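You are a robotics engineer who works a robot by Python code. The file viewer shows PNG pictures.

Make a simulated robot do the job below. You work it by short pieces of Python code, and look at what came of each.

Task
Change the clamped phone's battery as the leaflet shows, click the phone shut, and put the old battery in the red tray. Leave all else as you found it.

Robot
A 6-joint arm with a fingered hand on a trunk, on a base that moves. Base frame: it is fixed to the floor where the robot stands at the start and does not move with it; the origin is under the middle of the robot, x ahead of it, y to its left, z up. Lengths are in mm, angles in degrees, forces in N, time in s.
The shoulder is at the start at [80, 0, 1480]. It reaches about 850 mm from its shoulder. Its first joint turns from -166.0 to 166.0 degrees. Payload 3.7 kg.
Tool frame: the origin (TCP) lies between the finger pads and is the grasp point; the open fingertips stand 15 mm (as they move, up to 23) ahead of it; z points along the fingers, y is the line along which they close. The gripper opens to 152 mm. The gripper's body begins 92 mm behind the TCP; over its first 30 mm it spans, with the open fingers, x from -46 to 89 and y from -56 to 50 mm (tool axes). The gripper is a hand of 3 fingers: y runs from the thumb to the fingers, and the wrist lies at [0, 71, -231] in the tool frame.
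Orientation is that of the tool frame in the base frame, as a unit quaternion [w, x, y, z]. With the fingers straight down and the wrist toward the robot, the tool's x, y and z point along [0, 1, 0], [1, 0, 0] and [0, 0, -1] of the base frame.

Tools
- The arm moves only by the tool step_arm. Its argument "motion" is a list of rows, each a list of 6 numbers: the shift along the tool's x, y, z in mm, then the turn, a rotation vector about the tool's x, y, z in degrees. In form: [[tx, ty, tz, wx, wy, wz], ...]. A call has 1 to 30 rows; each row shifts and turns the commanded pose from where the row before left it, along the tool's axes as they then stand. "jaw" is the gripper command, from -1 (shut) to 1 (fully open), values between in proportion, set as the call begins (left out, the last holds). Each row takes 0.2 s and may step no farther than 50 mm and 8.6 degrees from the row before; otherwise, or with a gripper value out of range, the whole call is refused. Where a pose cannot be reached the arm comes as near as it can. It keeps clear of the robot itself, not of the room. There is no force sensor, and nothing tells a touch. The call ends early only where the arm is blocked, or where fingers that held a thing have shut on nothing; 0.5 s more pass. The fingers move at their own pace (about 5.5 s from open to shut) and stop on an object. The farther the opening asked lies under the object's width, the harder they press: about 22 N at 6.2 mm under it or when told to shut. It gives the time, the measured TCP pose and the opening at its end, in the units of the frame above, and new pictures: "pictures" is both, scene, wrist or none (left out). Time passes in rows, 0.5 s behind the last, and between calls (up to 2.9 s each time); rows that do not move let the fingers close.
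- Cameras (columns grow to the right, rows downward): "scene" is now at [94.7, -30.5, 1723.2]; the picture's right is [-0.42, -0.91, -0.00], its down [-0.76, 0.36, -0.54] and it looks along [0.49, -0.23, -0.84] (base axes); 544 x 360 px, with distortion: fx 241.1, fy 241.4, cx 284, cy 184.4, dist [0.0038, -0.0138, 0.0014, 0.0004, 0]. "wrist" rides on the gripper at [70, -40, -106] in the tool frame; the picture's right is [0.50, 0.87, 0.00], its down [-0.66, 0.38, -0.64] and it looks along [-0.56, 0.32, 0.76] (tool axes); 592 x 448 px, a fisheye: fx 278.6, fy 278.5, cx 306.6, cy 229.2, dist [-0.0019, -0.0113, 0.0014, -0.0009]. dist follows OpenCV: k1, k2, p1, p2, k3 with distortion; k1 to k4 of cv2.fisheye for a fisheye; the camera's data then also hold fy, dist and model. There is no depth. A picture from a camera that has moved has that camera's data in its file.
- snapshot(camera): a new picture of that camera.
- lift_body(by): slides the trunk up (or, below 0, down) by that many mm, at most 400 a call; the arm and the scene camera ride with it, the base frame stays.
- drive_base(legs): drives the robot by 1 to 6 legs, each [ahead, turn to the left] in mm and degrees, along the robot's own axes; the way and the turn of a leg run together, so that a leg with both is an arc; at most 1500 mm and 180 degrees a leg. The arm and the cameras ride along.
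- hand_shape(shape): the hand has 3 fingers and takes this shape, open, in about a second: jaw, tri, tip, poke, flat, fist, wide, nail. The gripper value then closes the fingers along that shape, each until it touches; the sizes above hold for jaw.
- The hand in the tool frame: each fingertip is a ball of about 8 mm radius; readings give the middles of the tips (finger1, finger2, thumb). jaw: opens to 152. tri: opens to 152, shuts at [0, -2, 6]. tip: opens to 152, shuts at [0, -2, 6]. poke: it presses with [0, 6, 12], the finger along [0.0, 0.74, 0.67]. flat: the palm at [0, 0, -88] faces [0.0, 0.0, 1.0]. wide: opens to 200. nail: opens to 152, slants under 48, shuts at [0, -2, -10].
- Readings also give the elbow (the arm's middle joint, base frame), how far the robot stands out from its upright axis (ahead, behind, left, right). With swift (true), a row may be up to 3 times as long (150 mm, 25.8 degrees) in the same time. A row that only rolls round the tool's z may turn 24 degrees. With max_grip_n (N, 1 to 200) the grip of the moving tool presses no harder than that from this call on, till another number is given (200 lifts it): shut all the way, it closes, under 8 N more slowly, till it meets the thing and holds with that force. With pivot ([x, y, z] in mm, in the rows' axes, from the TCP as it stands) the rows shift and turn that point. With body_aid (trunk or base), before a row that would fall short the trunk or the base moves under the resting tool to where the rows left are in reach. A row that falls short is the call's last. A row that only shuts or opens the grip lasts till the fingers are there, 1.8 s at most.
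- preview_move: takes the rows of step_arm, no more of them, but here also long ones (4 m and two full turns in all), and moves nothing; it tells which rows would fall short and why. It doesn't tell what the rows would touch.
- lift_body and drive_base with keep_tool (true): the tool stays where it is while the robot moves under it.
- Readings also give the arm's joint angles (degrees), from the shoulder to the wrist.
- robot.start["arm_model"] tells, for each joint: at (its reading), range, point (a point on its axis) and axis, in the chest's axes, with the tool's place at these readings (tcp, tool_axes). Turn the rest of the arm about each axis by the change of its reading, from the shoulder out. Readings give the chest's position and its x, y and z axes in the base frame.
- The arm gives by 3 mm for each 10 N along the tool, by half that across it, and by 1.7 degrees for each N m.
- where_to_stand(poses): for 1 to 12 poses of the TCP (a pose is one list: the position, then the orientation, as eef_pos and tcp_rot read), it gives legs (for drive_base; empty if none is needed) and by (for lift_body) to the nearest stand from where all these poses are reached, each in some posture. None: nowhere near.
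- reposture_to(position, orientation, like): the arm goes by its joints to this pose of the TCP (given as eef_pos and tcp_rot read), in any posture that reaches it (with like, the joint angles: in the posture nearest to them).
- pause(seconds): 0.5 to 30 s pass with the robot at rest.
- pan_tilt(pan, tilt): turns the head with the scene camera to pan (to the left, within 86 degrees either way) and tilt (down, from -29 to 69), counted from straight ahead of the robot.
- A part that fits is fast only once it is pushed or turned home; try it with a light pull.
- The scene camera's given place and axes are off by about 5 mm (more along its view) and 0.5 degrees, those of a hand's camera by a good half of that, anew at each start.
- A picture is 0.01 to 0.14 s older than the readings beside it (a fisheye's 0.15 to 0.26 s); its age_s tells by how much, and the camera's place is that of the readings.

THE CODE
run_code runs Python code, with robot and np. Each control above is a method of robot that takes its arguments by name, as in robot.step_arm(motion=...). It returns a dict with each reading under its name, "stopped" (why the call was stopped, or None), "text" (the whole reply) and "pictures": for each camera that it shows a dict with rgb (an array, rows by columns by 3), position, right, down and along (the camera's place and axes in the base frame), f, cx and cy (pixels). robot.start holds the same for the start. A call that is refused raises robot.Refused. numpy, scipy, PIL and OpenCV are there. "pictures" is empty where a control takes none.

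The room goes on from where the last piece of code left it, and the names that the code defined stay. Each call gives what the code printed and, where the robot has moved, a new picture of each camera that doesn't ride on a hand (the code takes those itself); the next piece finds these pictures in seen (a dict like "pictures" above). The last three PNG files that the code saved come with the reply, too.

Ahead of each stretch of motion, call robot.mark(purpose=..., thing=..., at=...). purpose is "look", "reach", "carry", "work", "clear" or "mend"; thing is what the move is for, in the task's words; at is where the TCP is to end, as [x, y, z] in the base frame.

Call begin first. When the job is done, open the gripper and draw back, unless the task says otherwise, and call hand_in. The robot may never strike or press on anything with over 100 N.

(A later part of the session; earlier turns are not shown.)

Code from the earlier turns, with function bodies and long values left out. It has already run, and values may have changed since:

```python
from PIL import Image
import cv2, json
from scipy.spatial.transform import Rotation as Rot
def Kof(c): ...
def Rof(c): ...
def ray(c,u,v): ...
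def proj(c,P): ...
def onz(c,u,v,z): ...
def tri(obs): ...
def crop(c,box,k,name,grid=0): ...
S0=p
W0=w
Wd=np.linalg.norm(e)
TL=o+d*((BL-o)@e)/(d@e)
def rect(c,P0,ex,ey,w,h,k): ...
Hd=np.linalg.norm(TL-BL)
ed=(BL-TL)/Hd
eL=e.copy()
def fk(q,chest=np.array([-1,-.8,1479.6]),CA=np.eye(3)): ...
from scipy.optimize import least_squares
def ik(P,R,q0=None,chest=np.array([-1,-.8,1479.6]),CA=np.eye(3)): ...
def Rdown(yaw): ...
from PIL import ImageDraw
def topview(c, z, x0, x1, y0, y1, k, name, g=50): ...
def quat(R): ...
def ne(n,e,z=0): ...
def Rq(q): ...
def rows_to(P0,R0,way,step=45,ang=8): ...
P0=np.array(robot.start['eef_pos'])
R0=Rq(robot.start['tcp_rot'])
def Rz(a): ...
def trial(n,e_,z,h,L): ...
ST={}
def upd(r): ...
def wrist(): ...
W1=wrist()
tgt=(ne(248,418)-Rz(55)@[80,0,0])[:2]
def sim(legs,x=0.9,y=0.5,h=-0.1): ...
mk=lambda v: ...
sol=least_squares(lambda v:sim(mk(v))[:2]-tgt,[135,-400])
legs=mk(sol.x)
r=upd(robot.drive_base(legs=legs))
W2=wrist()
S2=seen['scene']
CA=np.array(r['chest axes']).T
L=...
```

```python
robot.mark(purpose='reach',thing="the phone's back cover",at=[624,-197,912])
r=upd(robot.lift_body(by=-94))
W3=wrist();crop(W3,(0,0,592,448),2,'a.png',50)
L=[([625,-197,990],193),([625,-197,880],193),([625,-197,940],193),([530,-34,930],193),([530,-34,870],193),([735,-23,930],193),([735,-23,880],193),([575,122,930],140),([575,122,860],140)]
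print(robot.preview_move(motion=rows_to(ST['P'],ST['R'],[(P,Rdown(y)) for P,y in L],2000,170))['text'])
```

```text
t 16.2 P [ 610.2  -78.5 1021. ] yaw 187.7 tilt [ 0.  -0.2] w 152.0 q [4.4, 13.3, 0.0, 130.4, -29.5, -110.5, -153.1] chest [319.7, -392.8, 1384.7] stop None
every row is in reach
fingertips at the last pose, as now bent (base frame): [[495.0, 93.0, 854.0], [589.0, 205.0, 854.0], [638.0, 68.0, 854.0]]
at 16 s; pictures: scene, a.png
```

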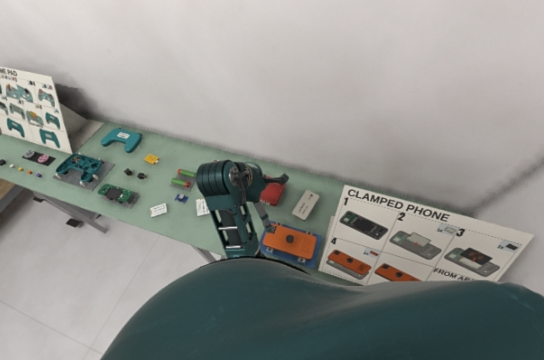

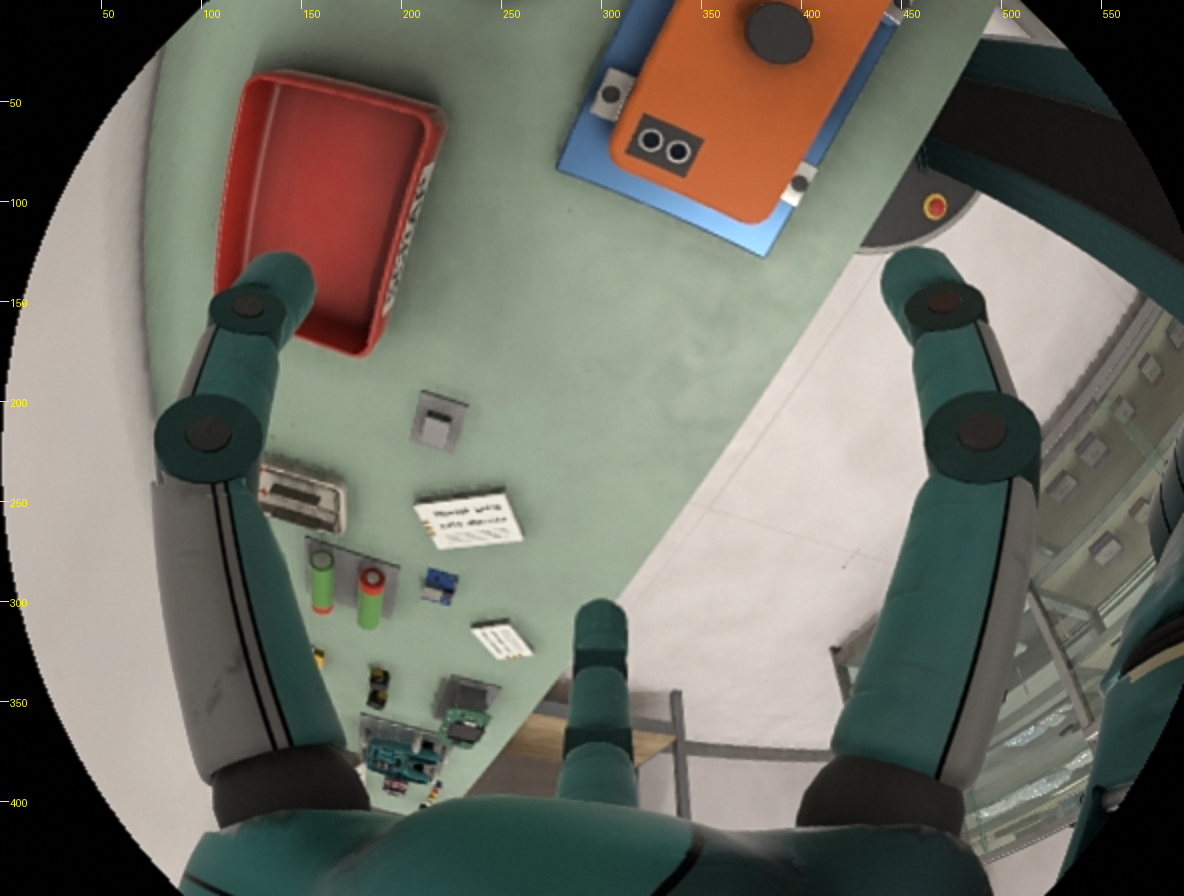

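```python
CMD={'P':ST['P'].copy(),'R':ST['R'].copy()}
def jw(w): return float(np.clip(w/76-1,-1,1))
def go(way,w=None,grip=None,step=40,ang=8,hold=0,pre=0):
    way=[(x[0],Rdown(x[1]) if np.isscalar(x[1]) else x[1])+tuple(x[2:]) for x in way]
    rows=[[0.]*6]*pre+rows_to(CMD['P'],CMD['R'],way,step,ang)+[[0.]*6]*hold
    kw={}
    if w is not None: kw['jaw']=jw(w)
    if grip is not None: kw['max_grip_n']=grip
    r=robot.step_arm(motion=rows,**kw)
    if way: CMD['P']=np.array(way[-1][0],float);CMD['R']=way[-1][1]
    upd(r);print('   err',ST['P']-CMD['P'],np.degrees(Rot.from_matrix(ST['R']@CMD['R'].T).as_rotvec()),'tips',r['fingertips'])
    ex=[l for l in r['text'].split('\n') if l.split(':')[0] not in ('time','eef_pos','tcp_rot','grip_width','shape','fingertips','joint angles','elbow','trunk travel left (down, up)','robot x, y, heading','stands out','chest position','chest axes','head pan, tilt')]
    if ex: print('   ',ex)
    return r
robot.mark(purpose='reach',thing="the knob of the phone's back cover",at=[624,-195,915])
go([([622,-194,975],193)],w=80,step=25)
W4=wrist();crop(W4,(0,0,592,448),2,'a.png',50)
```

```text
t 17.7 P [ 620.  -193.1  977.1] yaw 192.9 tilt [-0.1  0.2] w 85.5 q [26.4, -3.3, 0.0, 139.4, -11.5, -97.6, -167.0] chest [319.5, -393.2, 1384.7] stop None
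   err [-2.   0.9  2.1] [ 0.2  0.1 -0.1] tips [[42.9, 24.1, 7.2], [-42.7, 25.3, 6.6], [0.0, -52.0, 6.0]]
    ["joints allow a turn about the tool's z of: [40.0, 0.0]"]
at 18 s; pictures: scene, a.png
```

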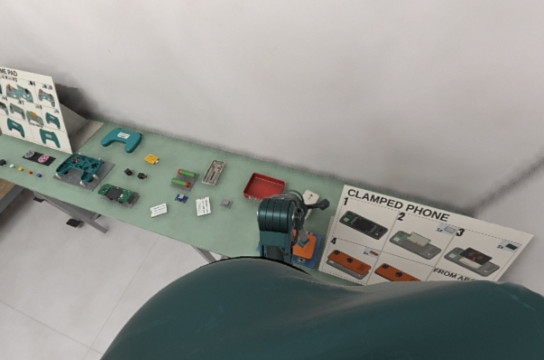

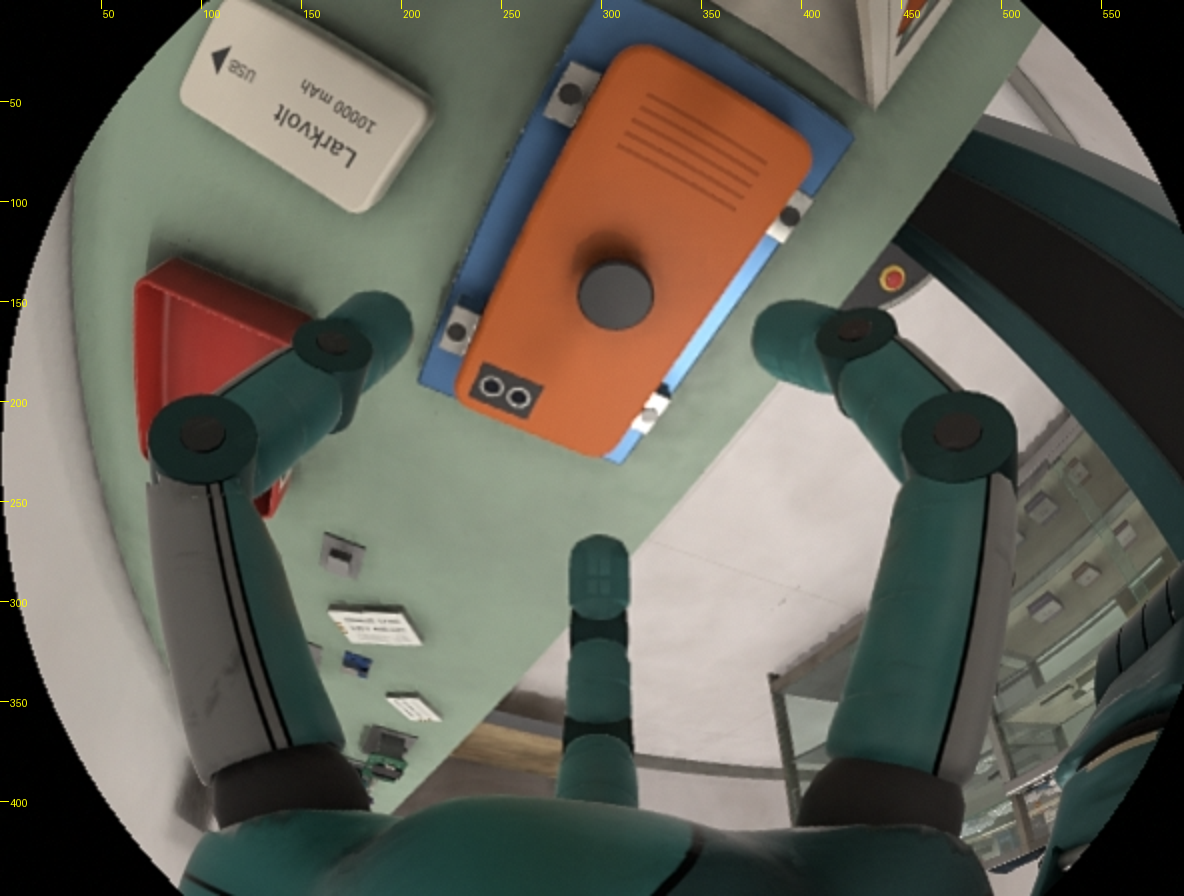

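```python
def wrist():
    s=robot.snapshot(camera='wrist');c=s['pictures']['wrist']
    c['P']=np.array(s['eef_pos'],float) if 'eef_pos' in s else None
    c['R']=Rq(s['tcp_rot']) if 'tcp_rot' in s else None
    c['tips']=np.array(s['fingertips']) if 'fingertips' in s else None
    c['text']=s['text']
    return c
W4=wrist();print(W4['text']);print({k:v for k,v in W4.items() if k not in('rgb','text')})
with np.printoptions(precision=4):
    print(R0.T@(W0['position']-P0),R0.T@Rof(W0))
    if W4['P'] is not None: print(W4['R'].T@(W4['position']-W4['P']),W4['R'].T@Rof(W4))
crop(W4,(195,0,445,245),5,'a.png',10)
crop(W3,(270,0,460,140),7,'b.png',10)
```

```text
taken
{'position': array([ 677.5, -252.3, 1081.9]), 'right': array([-0.7, -0.7,  0. ]), 'down': array([-0.5,  0.6,  0.6]), 'along': array([-0.4,  0.5, -0.8]), 'f': 278.6, 'cx': 306.6, 'cy': 229.2, 'fy': 278.5, 'dist': array([-0., -0.,  0., -0.]), 'model': 'fisheye', 'age_s': 0.215, 'P': None, 'R': None, 'tips': None}
[  70.6628  -39.1516 -105.0556] [[ 0.4983 -0.6627 -0.559 ]
 [ 0.867   0.382   0.32  ]
 [ 0.0015 -0.6441  0.7649]]
at 18 s; pictures: a.png, b.png
```

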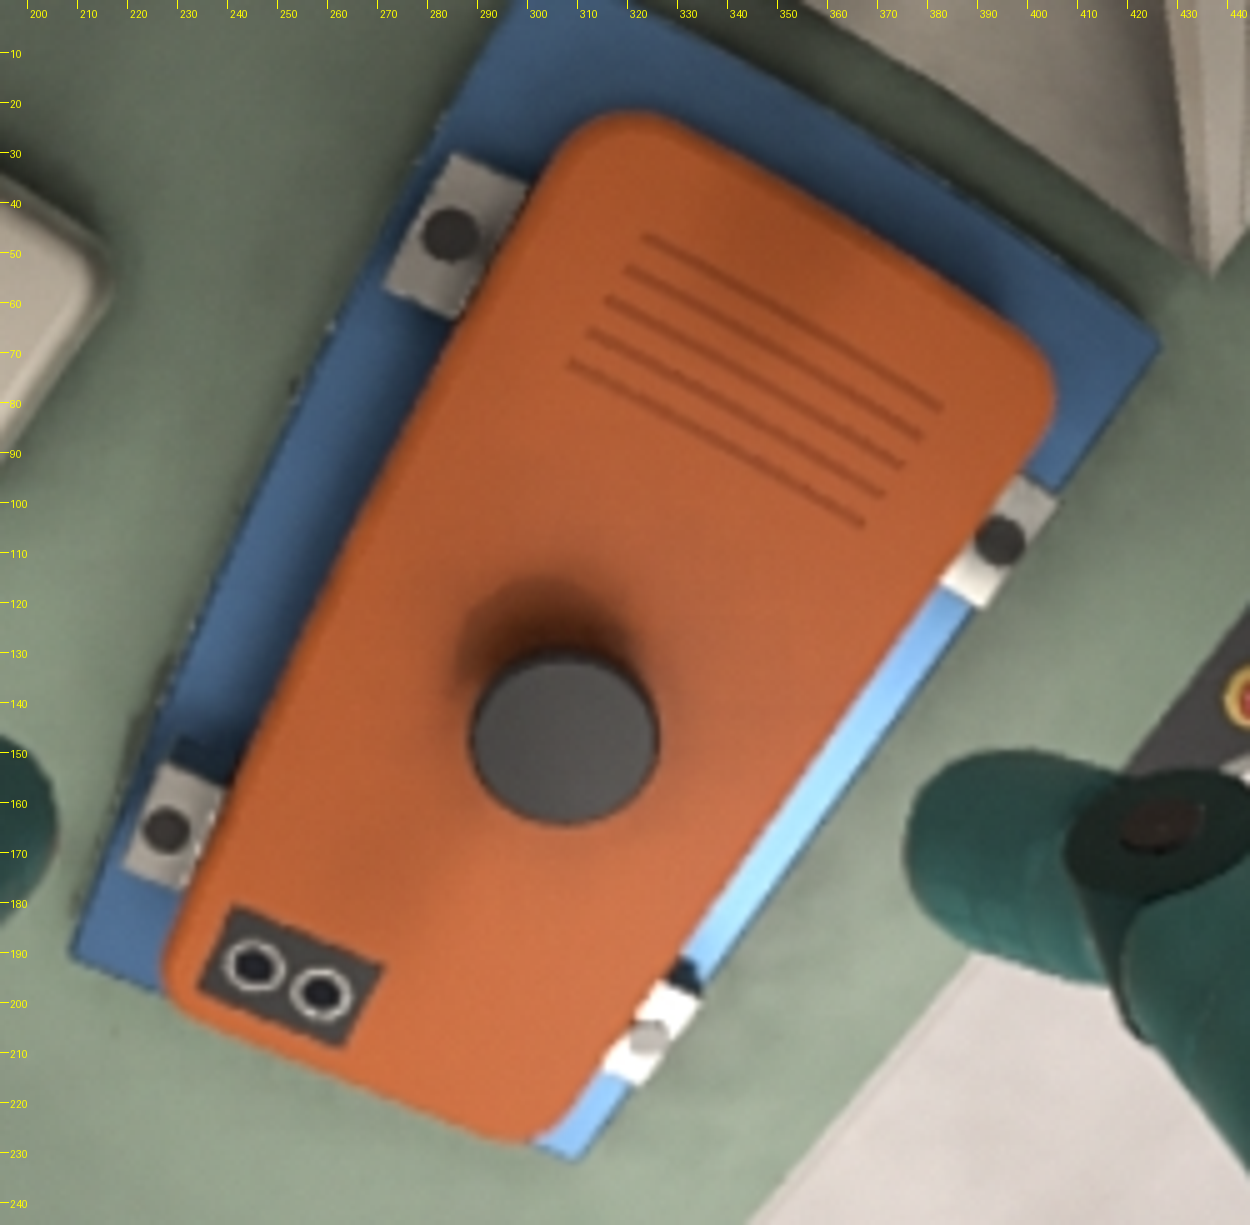

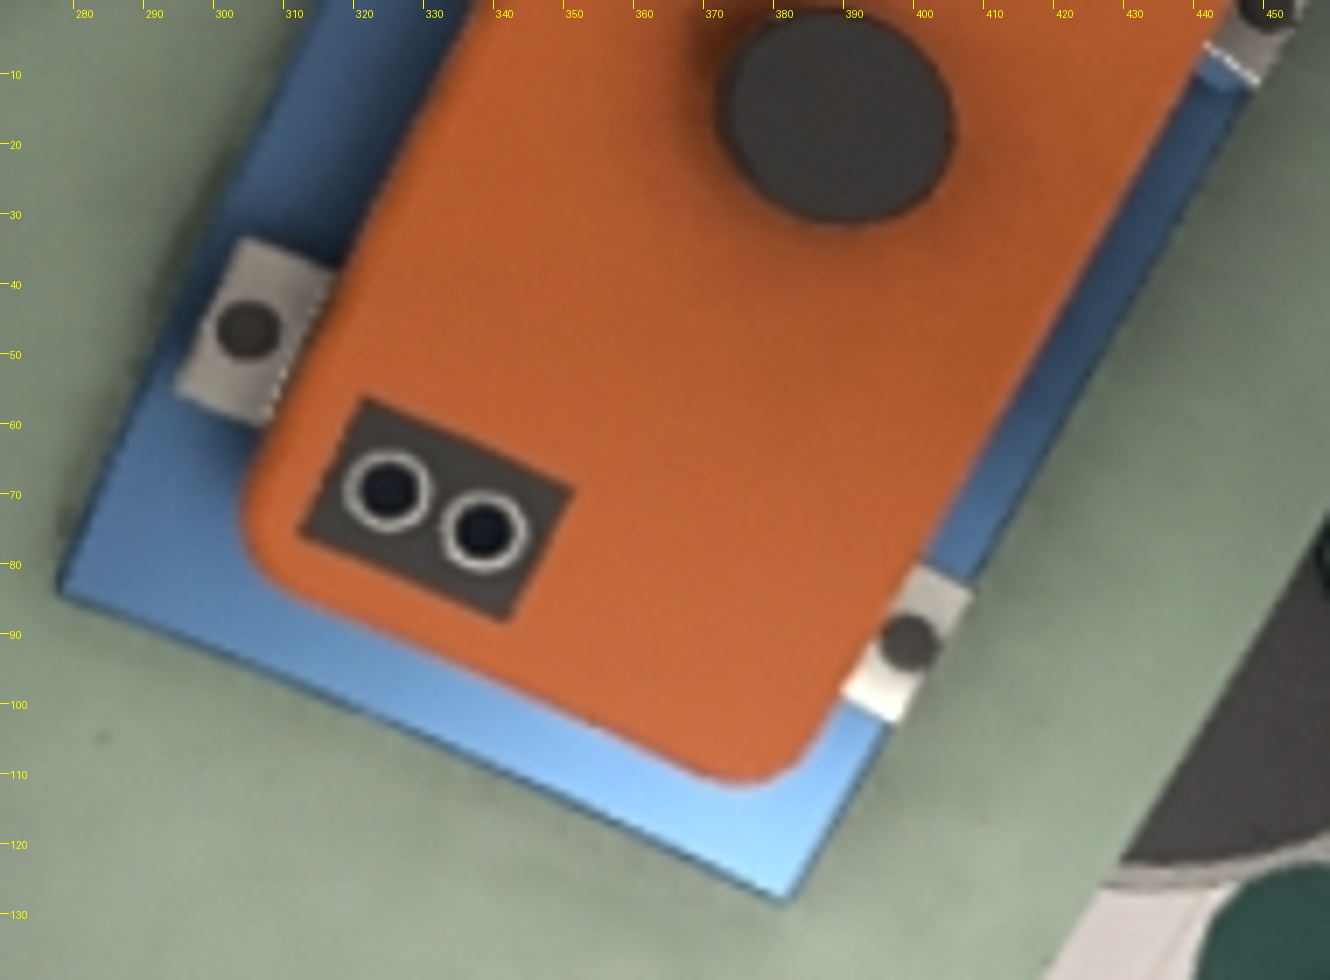

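```python
def px(box,k,X,Y): return (box[0]+X/k-.5,box[1]+Y/k-.5)
p2=lambda X,Y:(W2,)+px((275,0),8,X,Y)
p3=lambda X,Y:(W3,)+px((270,0),7,X,Y)
p4=lambda X,Y:(W4,)+px((195,0),5,X,Y)
F={'knob':[p2(715,168),p3(837,117),p4(566,741)],
 'lens1':[p2(356,483),p3(387,490),p4(255,966)],
 'lens2':[p2(435,515),p3(483,531),p4(322,994)],
 'scrFL':[p2(241,353),p3(248,329),p4(166,831)],
 'scrNL':[p2(804,605),p3(908,642),p4(648,1038)],
 'plNL':[p2(712,841),p3(785,904),p4(576,1162)],
 'plFL':[p2(78,570),p3(61,591),p4(70,957)],
 'camA':[p2(334,406),p3(364,395),p4(233,904)],
 'camB':[p2(511,483),p3(577,488),p4(386,966)],
 'camC':[p2(456,594),p3(507,625),p4(345,1050)],
 'camD':[p2(280,519),p3(297,535),p4(196,990)]}
for k,v in F.items(): print(k,tri(v),tri(v[1:])[0],tri([v[0],v[2]])[0])
with np.printoptions(precision=4): print(ST['R'].T@(W4['position']-ST['P']),ST['R'].T@Rof(W4))
RC=R0.T@Rof(W0);PC=np.array([70,-40,-106.])
def toolcam(c,pc=PC,rc=RC):
    d=dict(c);d.update(position=pc,right=rc[:,0],down=rc[:,1],along=rc[:,2]);return d
def ballcirc(c,C,rad,n=40):
    C=np.array(C,float);d=C-c['position'];D=np.linalg.norm(d);d/=D;a=np.cross(d,[.3,.5,.8]);a/=np.linalg.norm(a);b=np.cross(d,a)
    t=np.linspace(0,2*np.pi,n)[:,None];return proj(c,C+(a*np.cos(t)+b*np.sin(t))*rad/np.sqrt(1-(rad/D)**2))
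def overlay(c,polys,box,k,name):
    crop(c,box,k,name,20);im=Image.open(name);d=ImageDraw.Draw(im)
    for pl in polys:
        d.line([((u-box[0]+.5)*k,(v-box[1]+.5)*k) for u,v in pl],fill='red')
    im.save(name)
tc=toolcam(W3)
overlay(W3,[ballcirc(tc,t,8) for t in robot.start['fingertips']],(90,100,510,350),4,'a.png')
overlay(W4,[ballcirc(tc,t,8) for t in [[41.6,24,6],[-41.6,24,6],[0,-48,6]]],(130,120,470,330),5,'b.png')
```

```text
knob (array([ 622.9, -196.2,  904.2]), [0.3, 1.0, 0.8]) [ 622.8 -196.3  904.4] [ 623.2 -196.   903.4]
lens1 (array([ 629.3, -128.4,  890.8]), [0.4, 0.8, 1.1]) [ 629.6 -128.6  891.3] [ 629.6 -128.   890.3]
lens2 (array([ 617.6, -131.6,  891.2]), [0.3, 0.8, 1.0]) [ 617.8 -131.8  891.5] [ 617.9 -131.3  890.7]
scrFL (array([ 653.9, -133.7,  881. ]), [0.5, 0.9, 1.2]) [ 654.2 -134.   881.6] [ 654.2 -133.3  880.4]
scrNL (array([ 565.6, -156.9,  880.7]), [0.1, 0.8, 0.9]) [ 565.8 -156.9  880.8] [ 565.9 -156.7  880.2]
plNL (array([ 546. , -117.8,  866.1]), [0.3, 0.8, 1.1]) [ 546.3 -117.8  866.3] [ 546.2 -117.6  865.7]
plFL (array([651.8, -90.6, 866.9]), [0.2, 1.2, 1.3]) [651.9 -90.9 867.3] [652.4 -90.2 866.6]
camA (array([ 638.9, -135.7,  890.8]), [0.5, 1.1, 1.2]) [ 639.2 -136.1  891.5] [ 639.2 -135.2  890. ]
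camB (array([ 612.5, -142.6,  890. ]), [0.6, 1.1, 1.3]) [ 613. -143.  891.] [ 612.6 -141.9  888.9]
camC (array([ 607.5, -124.3,  890.1]), [0.3, 0.7, 0.8]) [ 607.7 -124.5  890.6] [ 607.7 -123.9  889.6]
camD (array([ 634.1, -117.5,  890.6]), [0.3, 0.9, 1.1]) [ 634.3 -117.7  891. ] [ 634.5 -117.1  890.2]
[  70.0932  -42.7188 -105.1474] [[ 0.5003 -0.6628 -0.5571]
 [ 0.8658  0.3803  0.3252]
 [-0.0037 -0.645   0.7641]]
at 18 s; pictures: a.png, b.png
```

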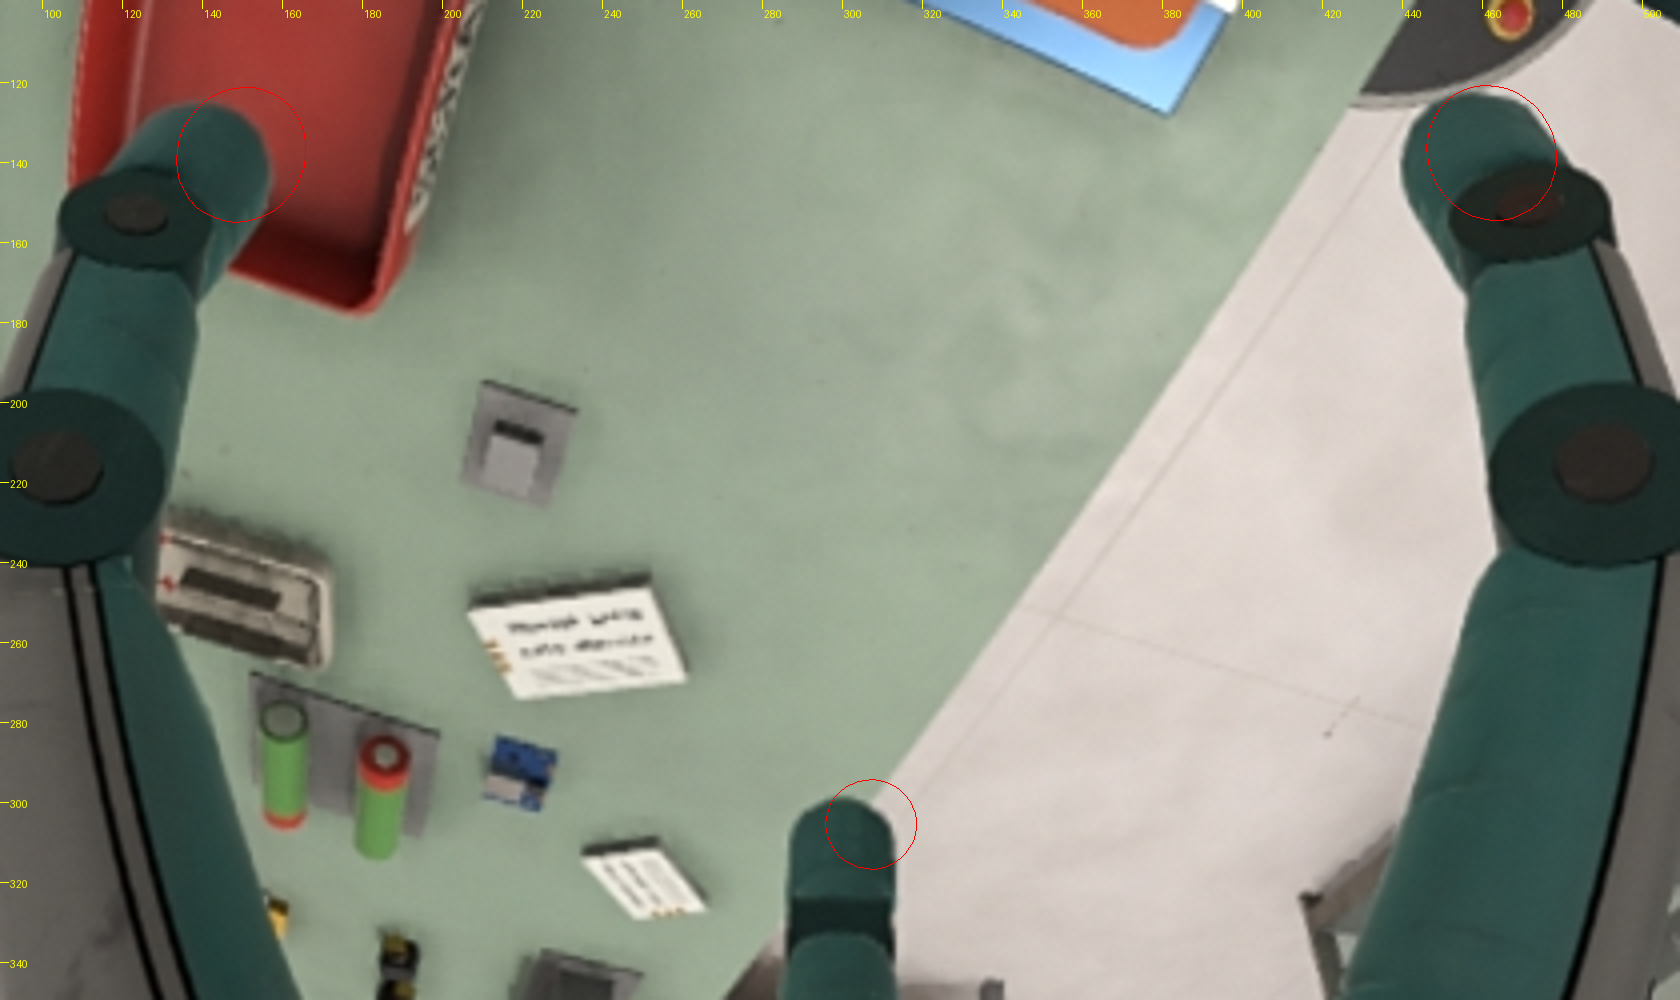

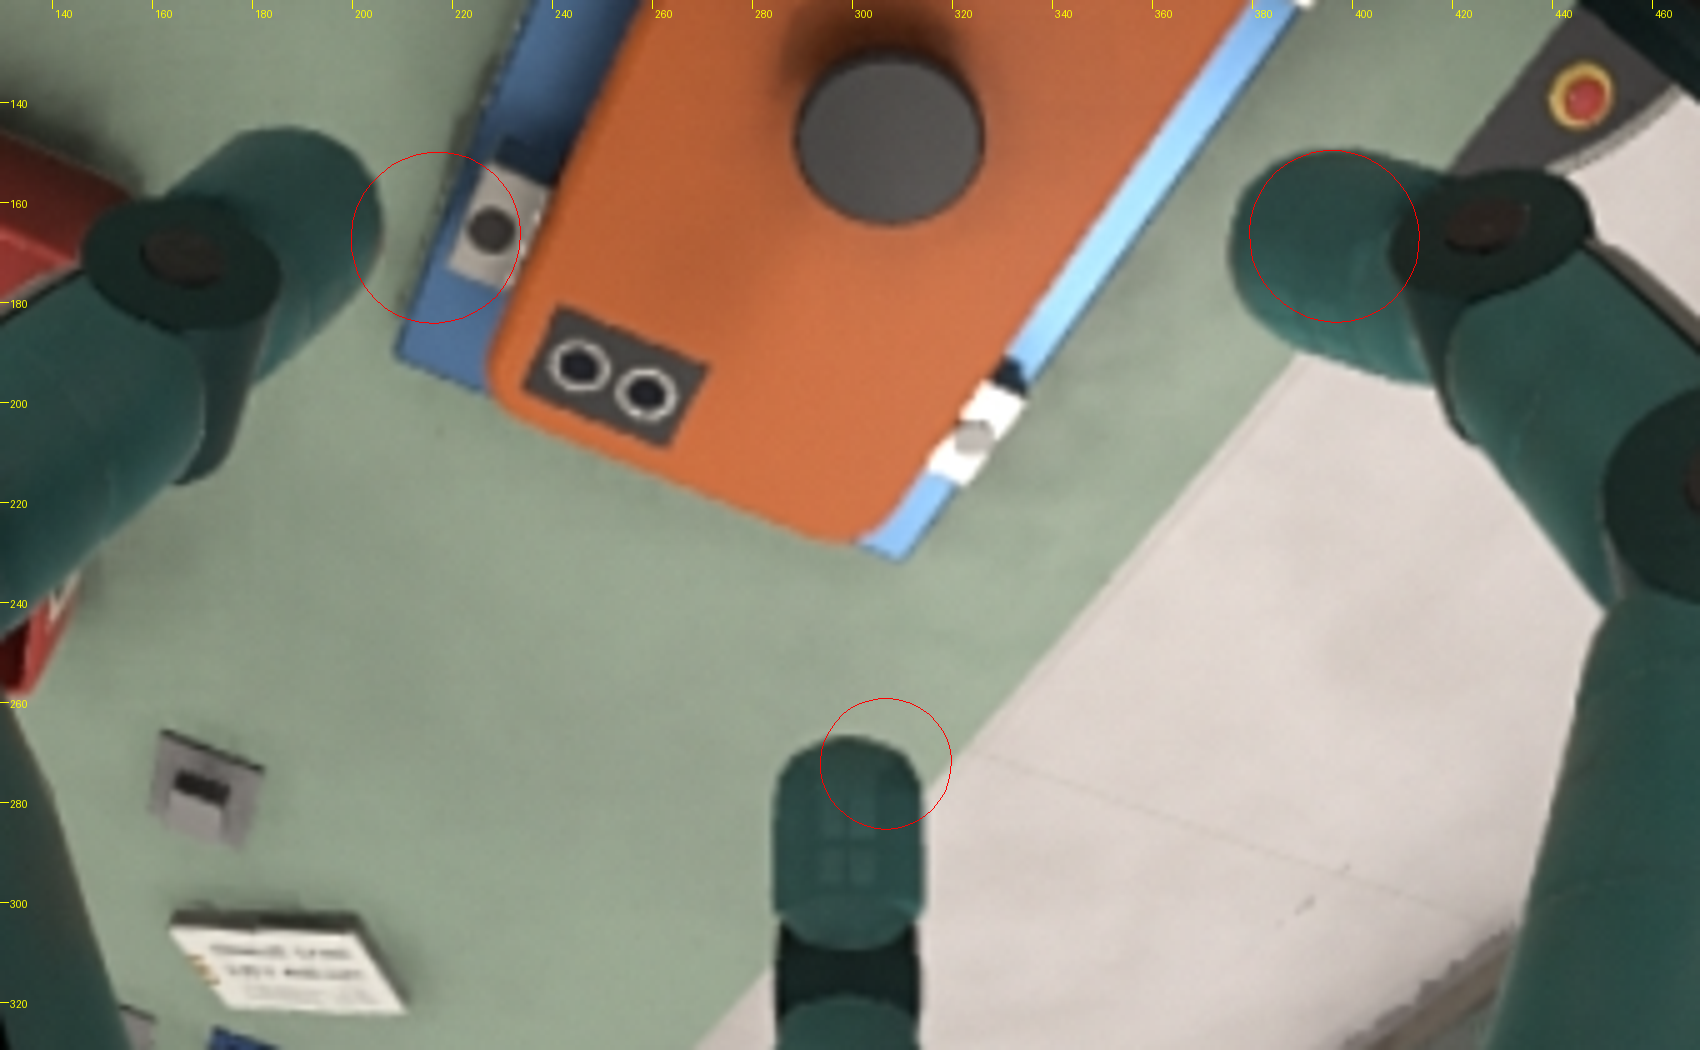

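```python
from scipy.ndimage import map_coordinates
def samp(img,uv): return np.stack([map_coordinates(img[...,i].astype(float),[uv[...,1],uv[...,0]],order=1,mode='nearest') for i in range(3)],-1)
def edge_along(img,p,d,L=4):
    t=np.arange(-L,L+.01,.1);s=samp(img,np.array(p)+t[:,None]*np.array(d))
    from scipy.ndimage import gaussian_filter1d
    g=np.linalg.norm(gaussian_filter1d(s,6,axis=0,order=1),axis=1);i=g.argmax();return np.array(p)+t[i]*np.array(d),g[i]
def arc(img,c0,r0,a0,a1,n=12,L=4):
    return np.array([edge_along(img,np.array(c0)+r0*np.array([np.cos(a),np.sin(a)]),[np.cos(a),np.sin(a)],L)[0] for a in np.radians(np.linspace(a0,a1,n))])
TA=[arc(W2['rgb'],(457,141),18,150,290),arc(W2['rgb'],(300,312),13,190,350),arc(W3['rgb'],(140,143),18,250,390)]
def blob(img,c0,a,b):
    pts=[]
    for t in np.linspace(0,2*np.pi,24,endpoint=False):
        d=np.array([np.cos(t)/a,np.sin(t)/b]);d/=np.linalg.norm(d)
        pts.append(edge_along(img,np.array(c0)+[a*np.cos(t),b*np.sin(t)],d,2.5)[0])
    el=cv2.fitEllipse(np.array(pts,np.float32));return np.array(el[0]),el
avg=(W1['rgb'].astype(float)+W2['rgb']+W3['rgb']+W0['rgb'])/4
SY=[(blob(avg,(103.5,216),11.5,9)[0],blob(avg,(490.5,215.3),12,9.7)[0]),(blob(avg,(123.5,152.7),8,4.7)[0],blob(avg,(471.3,150.3),8,4.7)[0])]
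print(SY)
for k in ('knob','lens1','lens2','scrFL'): pass
F['knob'].append((W1,119.0,92.0));F['scrNL'].append((W1,171.9,90.3));F['plNL'].append((W1,201.6,105.2));F['lens2'].append((W1,148.8,125.4));F['camB'].append((W1,147.8,117.7));F['camC'].append((W1,156.2,126.8))
F['scrNR']=[p2(1108,47),p4(1000,541),(W1,125.6,39.2)]
F['plNR']=[p4(1161,346),(W1,120.7,15.6)]
F['leafBL']=[p4(1213,281),(W1,116.2,9.6),(W0,539.5,214)]
F['leafF']=[(W1,58.5,103.6),(W0,584.5,239.5)]
VIEWS=[W0,W1,W2,W3,W4];OLD=[W0,W1]
def vi(c): return [i for i,v in enumerate(VIEWS) if v is c][0]
def fix(c,x,dv=None,od=None):
    R=Rof(c);p=np.array(c['position'],float)+R@x[:3];R=R@Rot.from_rotvec(np.radians(x[3:6])).as_matrix()
    if dv is not None: p=p+dv[:3];R=Rot.from_rotvec(np.radians(dv[3:])).as_matrix()@R
    if od is not None: Q=Rz(od[2]);c0=np.array([600,-200,0.]);p=Q@(p-c0)+c0+[od[0],od[1],0];R=Q@R
    d=dict(c);d.update(position=p,right=R[:,0],down=R[:,1],along=R[:,2]);return d
TIPS0=np.array([[72.7,42,6],[-72.7,42,6],[0,-84,6.]])
mn=np.array([.5,.866,0]);MIR=np.eye(3)-2*np.outer(mn,mn)
def ba():
    keys=list(F);nV=len(VIEWS)
    x0=np.r_[np.zeros(6),8.7,np.zeros(3),np.zeros(6*nV),np.concatenate([tri(F[k])[0] for k in keys])]
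    def cams(x): return [fix(v,x,x[10+6*i:16+6*i],x[7:10] if any(v is o for o in OLD) else None) for i,v in enumerate(VIEWS)]
    def f(x):
        res=[x[:3]/3,x[3:6]/.3,[(x[6]-8.7)/1],x[7:10]/[4,4,.7],(x[10:10+6*nV].reshape(-1,6)/[.5,.5,.5,.12,.12,.12]).ravel()]
        t=fix(tc,x)
        for C,pts in zip(TIPS0,TA):
            for u,v in pts:
                o,d=ray(t,u,v);res.append([(np.linalg.norm(np.cross(C-o,d))-x[6])/.8])
        for a,b in SY:
            o,d=ray(t,*a);o2,d2=ray(t,*b);o2=MIR@o2;d2=MIR@d2
            D=68 if a[1]>200 else 105
            res.append(np.cross(o+D*d-o2,d2)/.4)
        cs=cams(x);Ps=x[10+6*nV:].reshape(-1,3)
        for k,P in zip(keys,Ps):
            for c,u,v in F[k]: res.append((proj(cs[vi(c)],P)[0]-[u,v])/.4)
        return np.concatenate(res)
    s=least_squares(f,x0,loss='soft_l1',f_scale=2);x=s.x
    sd=np.sqrt(np.diag(np.linalg.inv(s.jac.T@s.jac)))
    with np.printoptions(precision=2):
        print('cal',x[:10],'\nsd',sd[:10],'rms',np.sqrt(np.mean(s.fun**2)));print(x[10:10+6*nV].reshape(-1,6))
    return x[:6],cams(x),dict(zip(keys,x[10+6*nV:].reshape(-1,3)))
CAL,CS,PT=ba()
for k,v in PT.items(): print(k,v)
tcf=fix(tc,CAL);print(tcf['position'])
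overlay(W3,[ballcirc(tcf,t,8.7) for t in TIPS0],(90,100,510,350),4,'a.png')
topview(CS[4],891,540,720,-310,-80,6,'b.png',10)
```

```text
[(array([103.8, 216.4]), array([490.7, 215.3])), (array([123.5, 152.9]), array([471.6, 150.2]))]
cal [ 3.32 -3.22  2.99  0.22  0.31 -0.06  9.06 -2.69 -1.5  -0.15] 
sd [0.39 0.69 0.62 0.16 0.15 0.09 0.34 1.89 1.08 0.35] rms 0.5083851521015649
[[-0.03 -0.06 -0.07 -0.02  0.06  0.01]
 [-0.01  0.03  0.25 -0.03 -0.08 -0.03]
 [ 0.13 -0.16 -0.13 -0.04 -0.06 -0.04]
 [ 0.47 -0.11  0.03 -0.02 -0.11  0.03]
 [-0.61  0.31 -0.08  0.07  0.11  0.07]]
knob [ 621.1 -200.2  902.1]
lens1 [ 627.2 -132.9  888.1]
lens2 [ 615.6 -136.2  888.3]
scrFL [ 651.6 -138.2  878.5]
scrNL [ 564.2 -161.5  878.3]
plNL [ 544.2 -122.7  862.8]
plFL [649.3 -95.4 864.1]
camA [ 636.8 -140.2  888.2]
camB [ 610.7 -147.2  887.7]
camC [ 605.8 -129.2  888. ]
camD [ 631.9 -122.   887.7]
scrNR [ 591.2 -262.6  878.2]
plNR [ 592.4 -305.6  862. ]
leafBL [ 595.3 -320.   861.6]
leafF [ 784.2 -270.7  857.9]
[  72.1  -37.4 -101.6]
at 18 s; pictures: a.png, b.png
```

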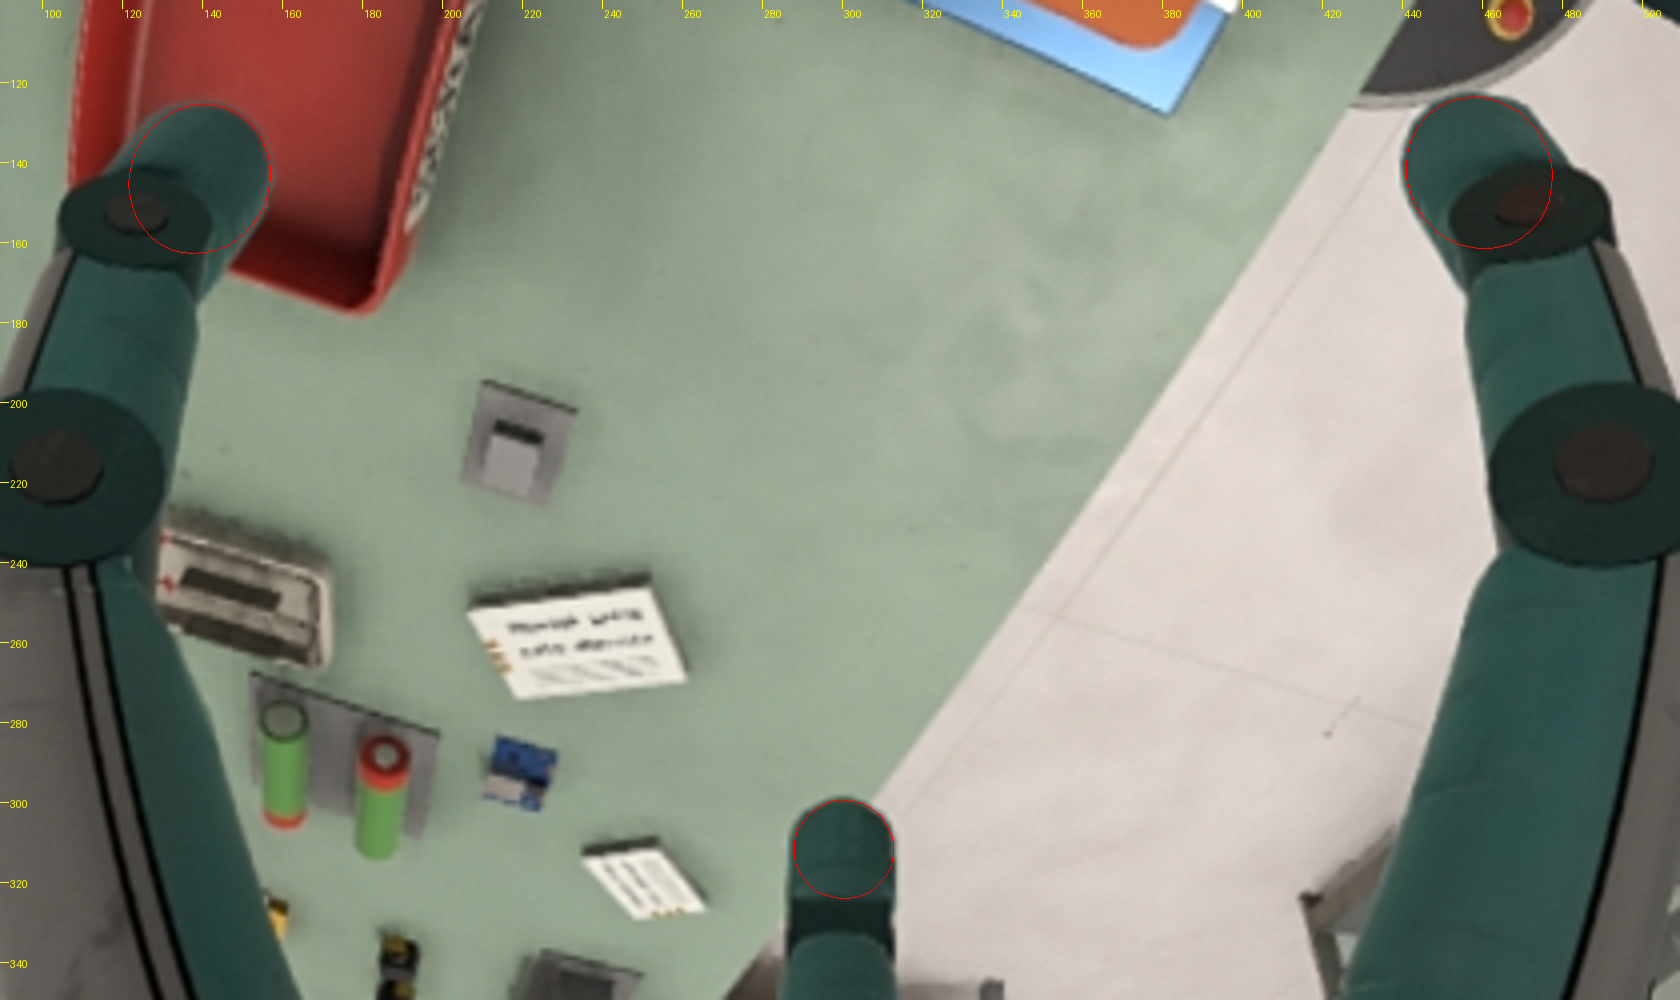

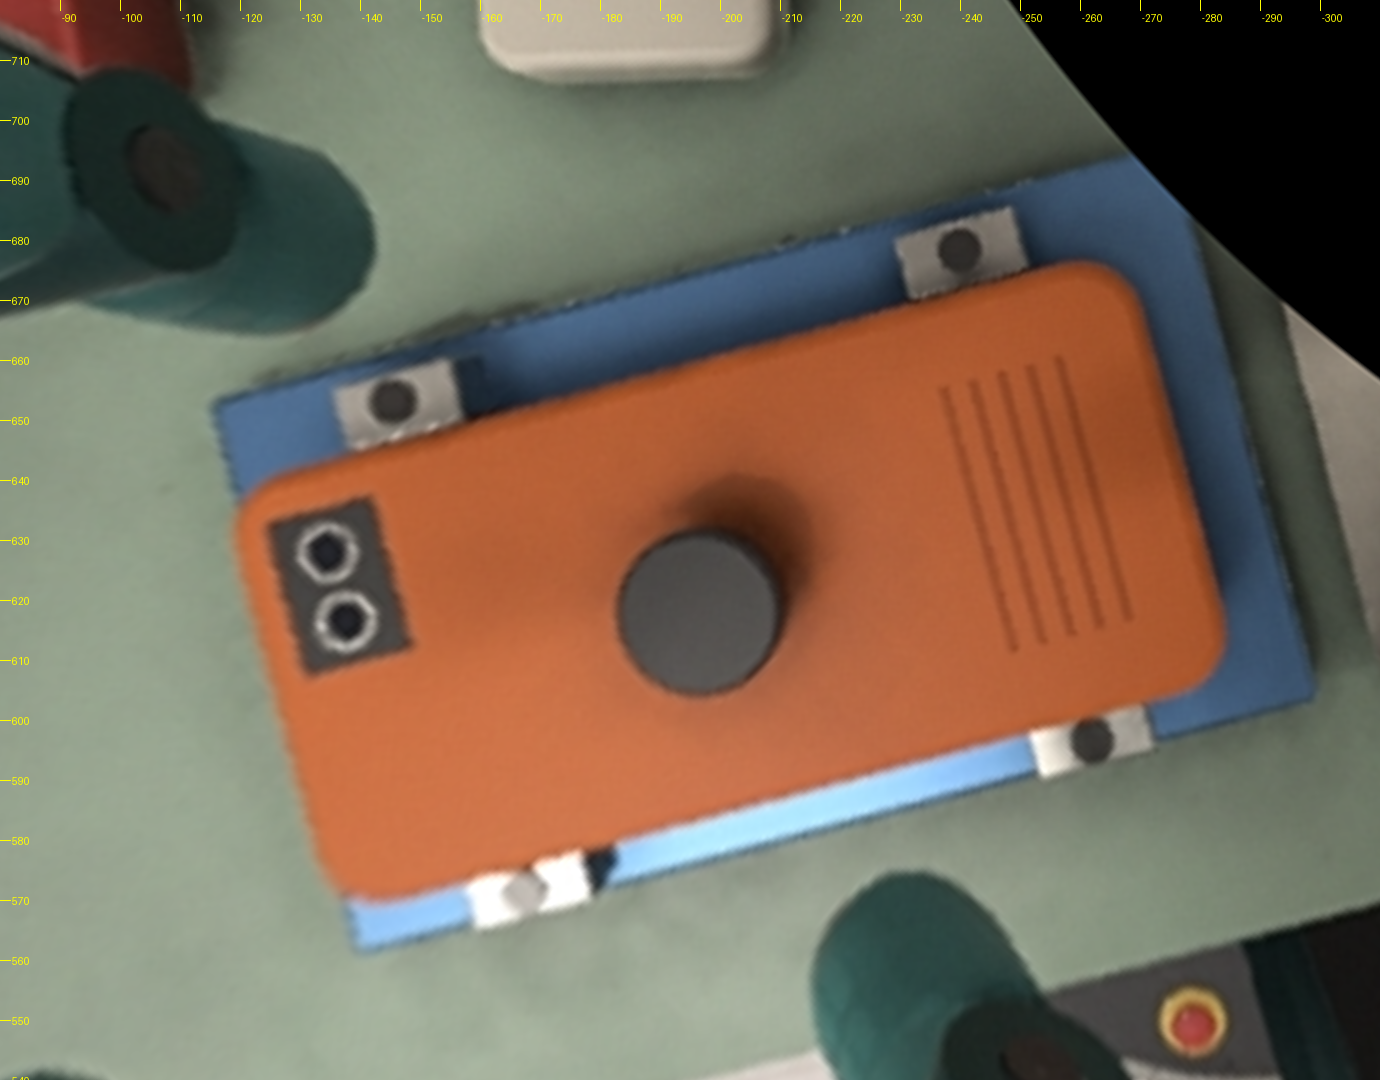

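```python
def wr(name=None):
    c=robot.snapshot(camera='wrist')['pictures']['wrist']
    R=Rof(c)@RC.T;c['R']=R;c['P']=c['position']-R@PC
    print('   cam-derived TCP',c['P'],'yaw %.2f'%(np.degrees(np.arctan2(R[1,1],R[0,1]))%360),'tilt',np.degrees(R[:2,2]))
    if name: crop(c,(0,0,592,448),2,name,50)
    return c
robot.mark(purpose='reach',thing="the knob of the phone's back cover",at=[621.1,-200.2,904])
go([([621.1,-200.2,925],193,25),([621.1,-200.2,904],193,8)],w=46)
W5=wr('a.png')
go([],w=0,hold=2)
W6=wr('b.png')
```

```text
t 19.2 P [ 618.2 -199.4  907.9] yaw 192.9 tilt [0.1 0.3] w 45.8 q [27.6, -10.7, 0.0, 128.9, -11.0, -79.6, -164.5] chest [318.7, -394.3, 1385.5] stop None
   err [-2.9  0.8  3.9] [ 0.3 -0.1 -0.1] tips [[26.7, 14.2, 5.8], [-25.6, 15.2, 5.7], [0.0, -31.3, 5.7]]
    ["joints allow a turn about the tool's z of: [70.0, 0.0]"]
   cam-derived TCP [ 620.6 -198.9  906.6] yaw 193.05 tilt [-0.   0.1]
t 22.4 P [ 618.9 -202.1  906.5] yaw 193.0 tilt [ 0.2 -0.3] w 22.1 q [27.4, -10.9, 0.0, 129.0, -11.6, -79.7, -164.6] chest [318.4, -394.3, 1385.0] stop None
   err [-2.2 -1.9  2.5] [-0.3 -0.2 -0. ] tips [[13.1, 7.1, 5.3], [-14.2, 9.4, 4.6], [-0.6, -19.5, 6.0]]
    ["joints allow a turn about the tool's z of: [70.0, 0.0]"]
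   cam-derived TCP [ 620.3 -203.1  905.5] yaw 192.93 tilt [ 0.3 -0.4]
at 22 s; pictures: scene, a.png, b.png
```

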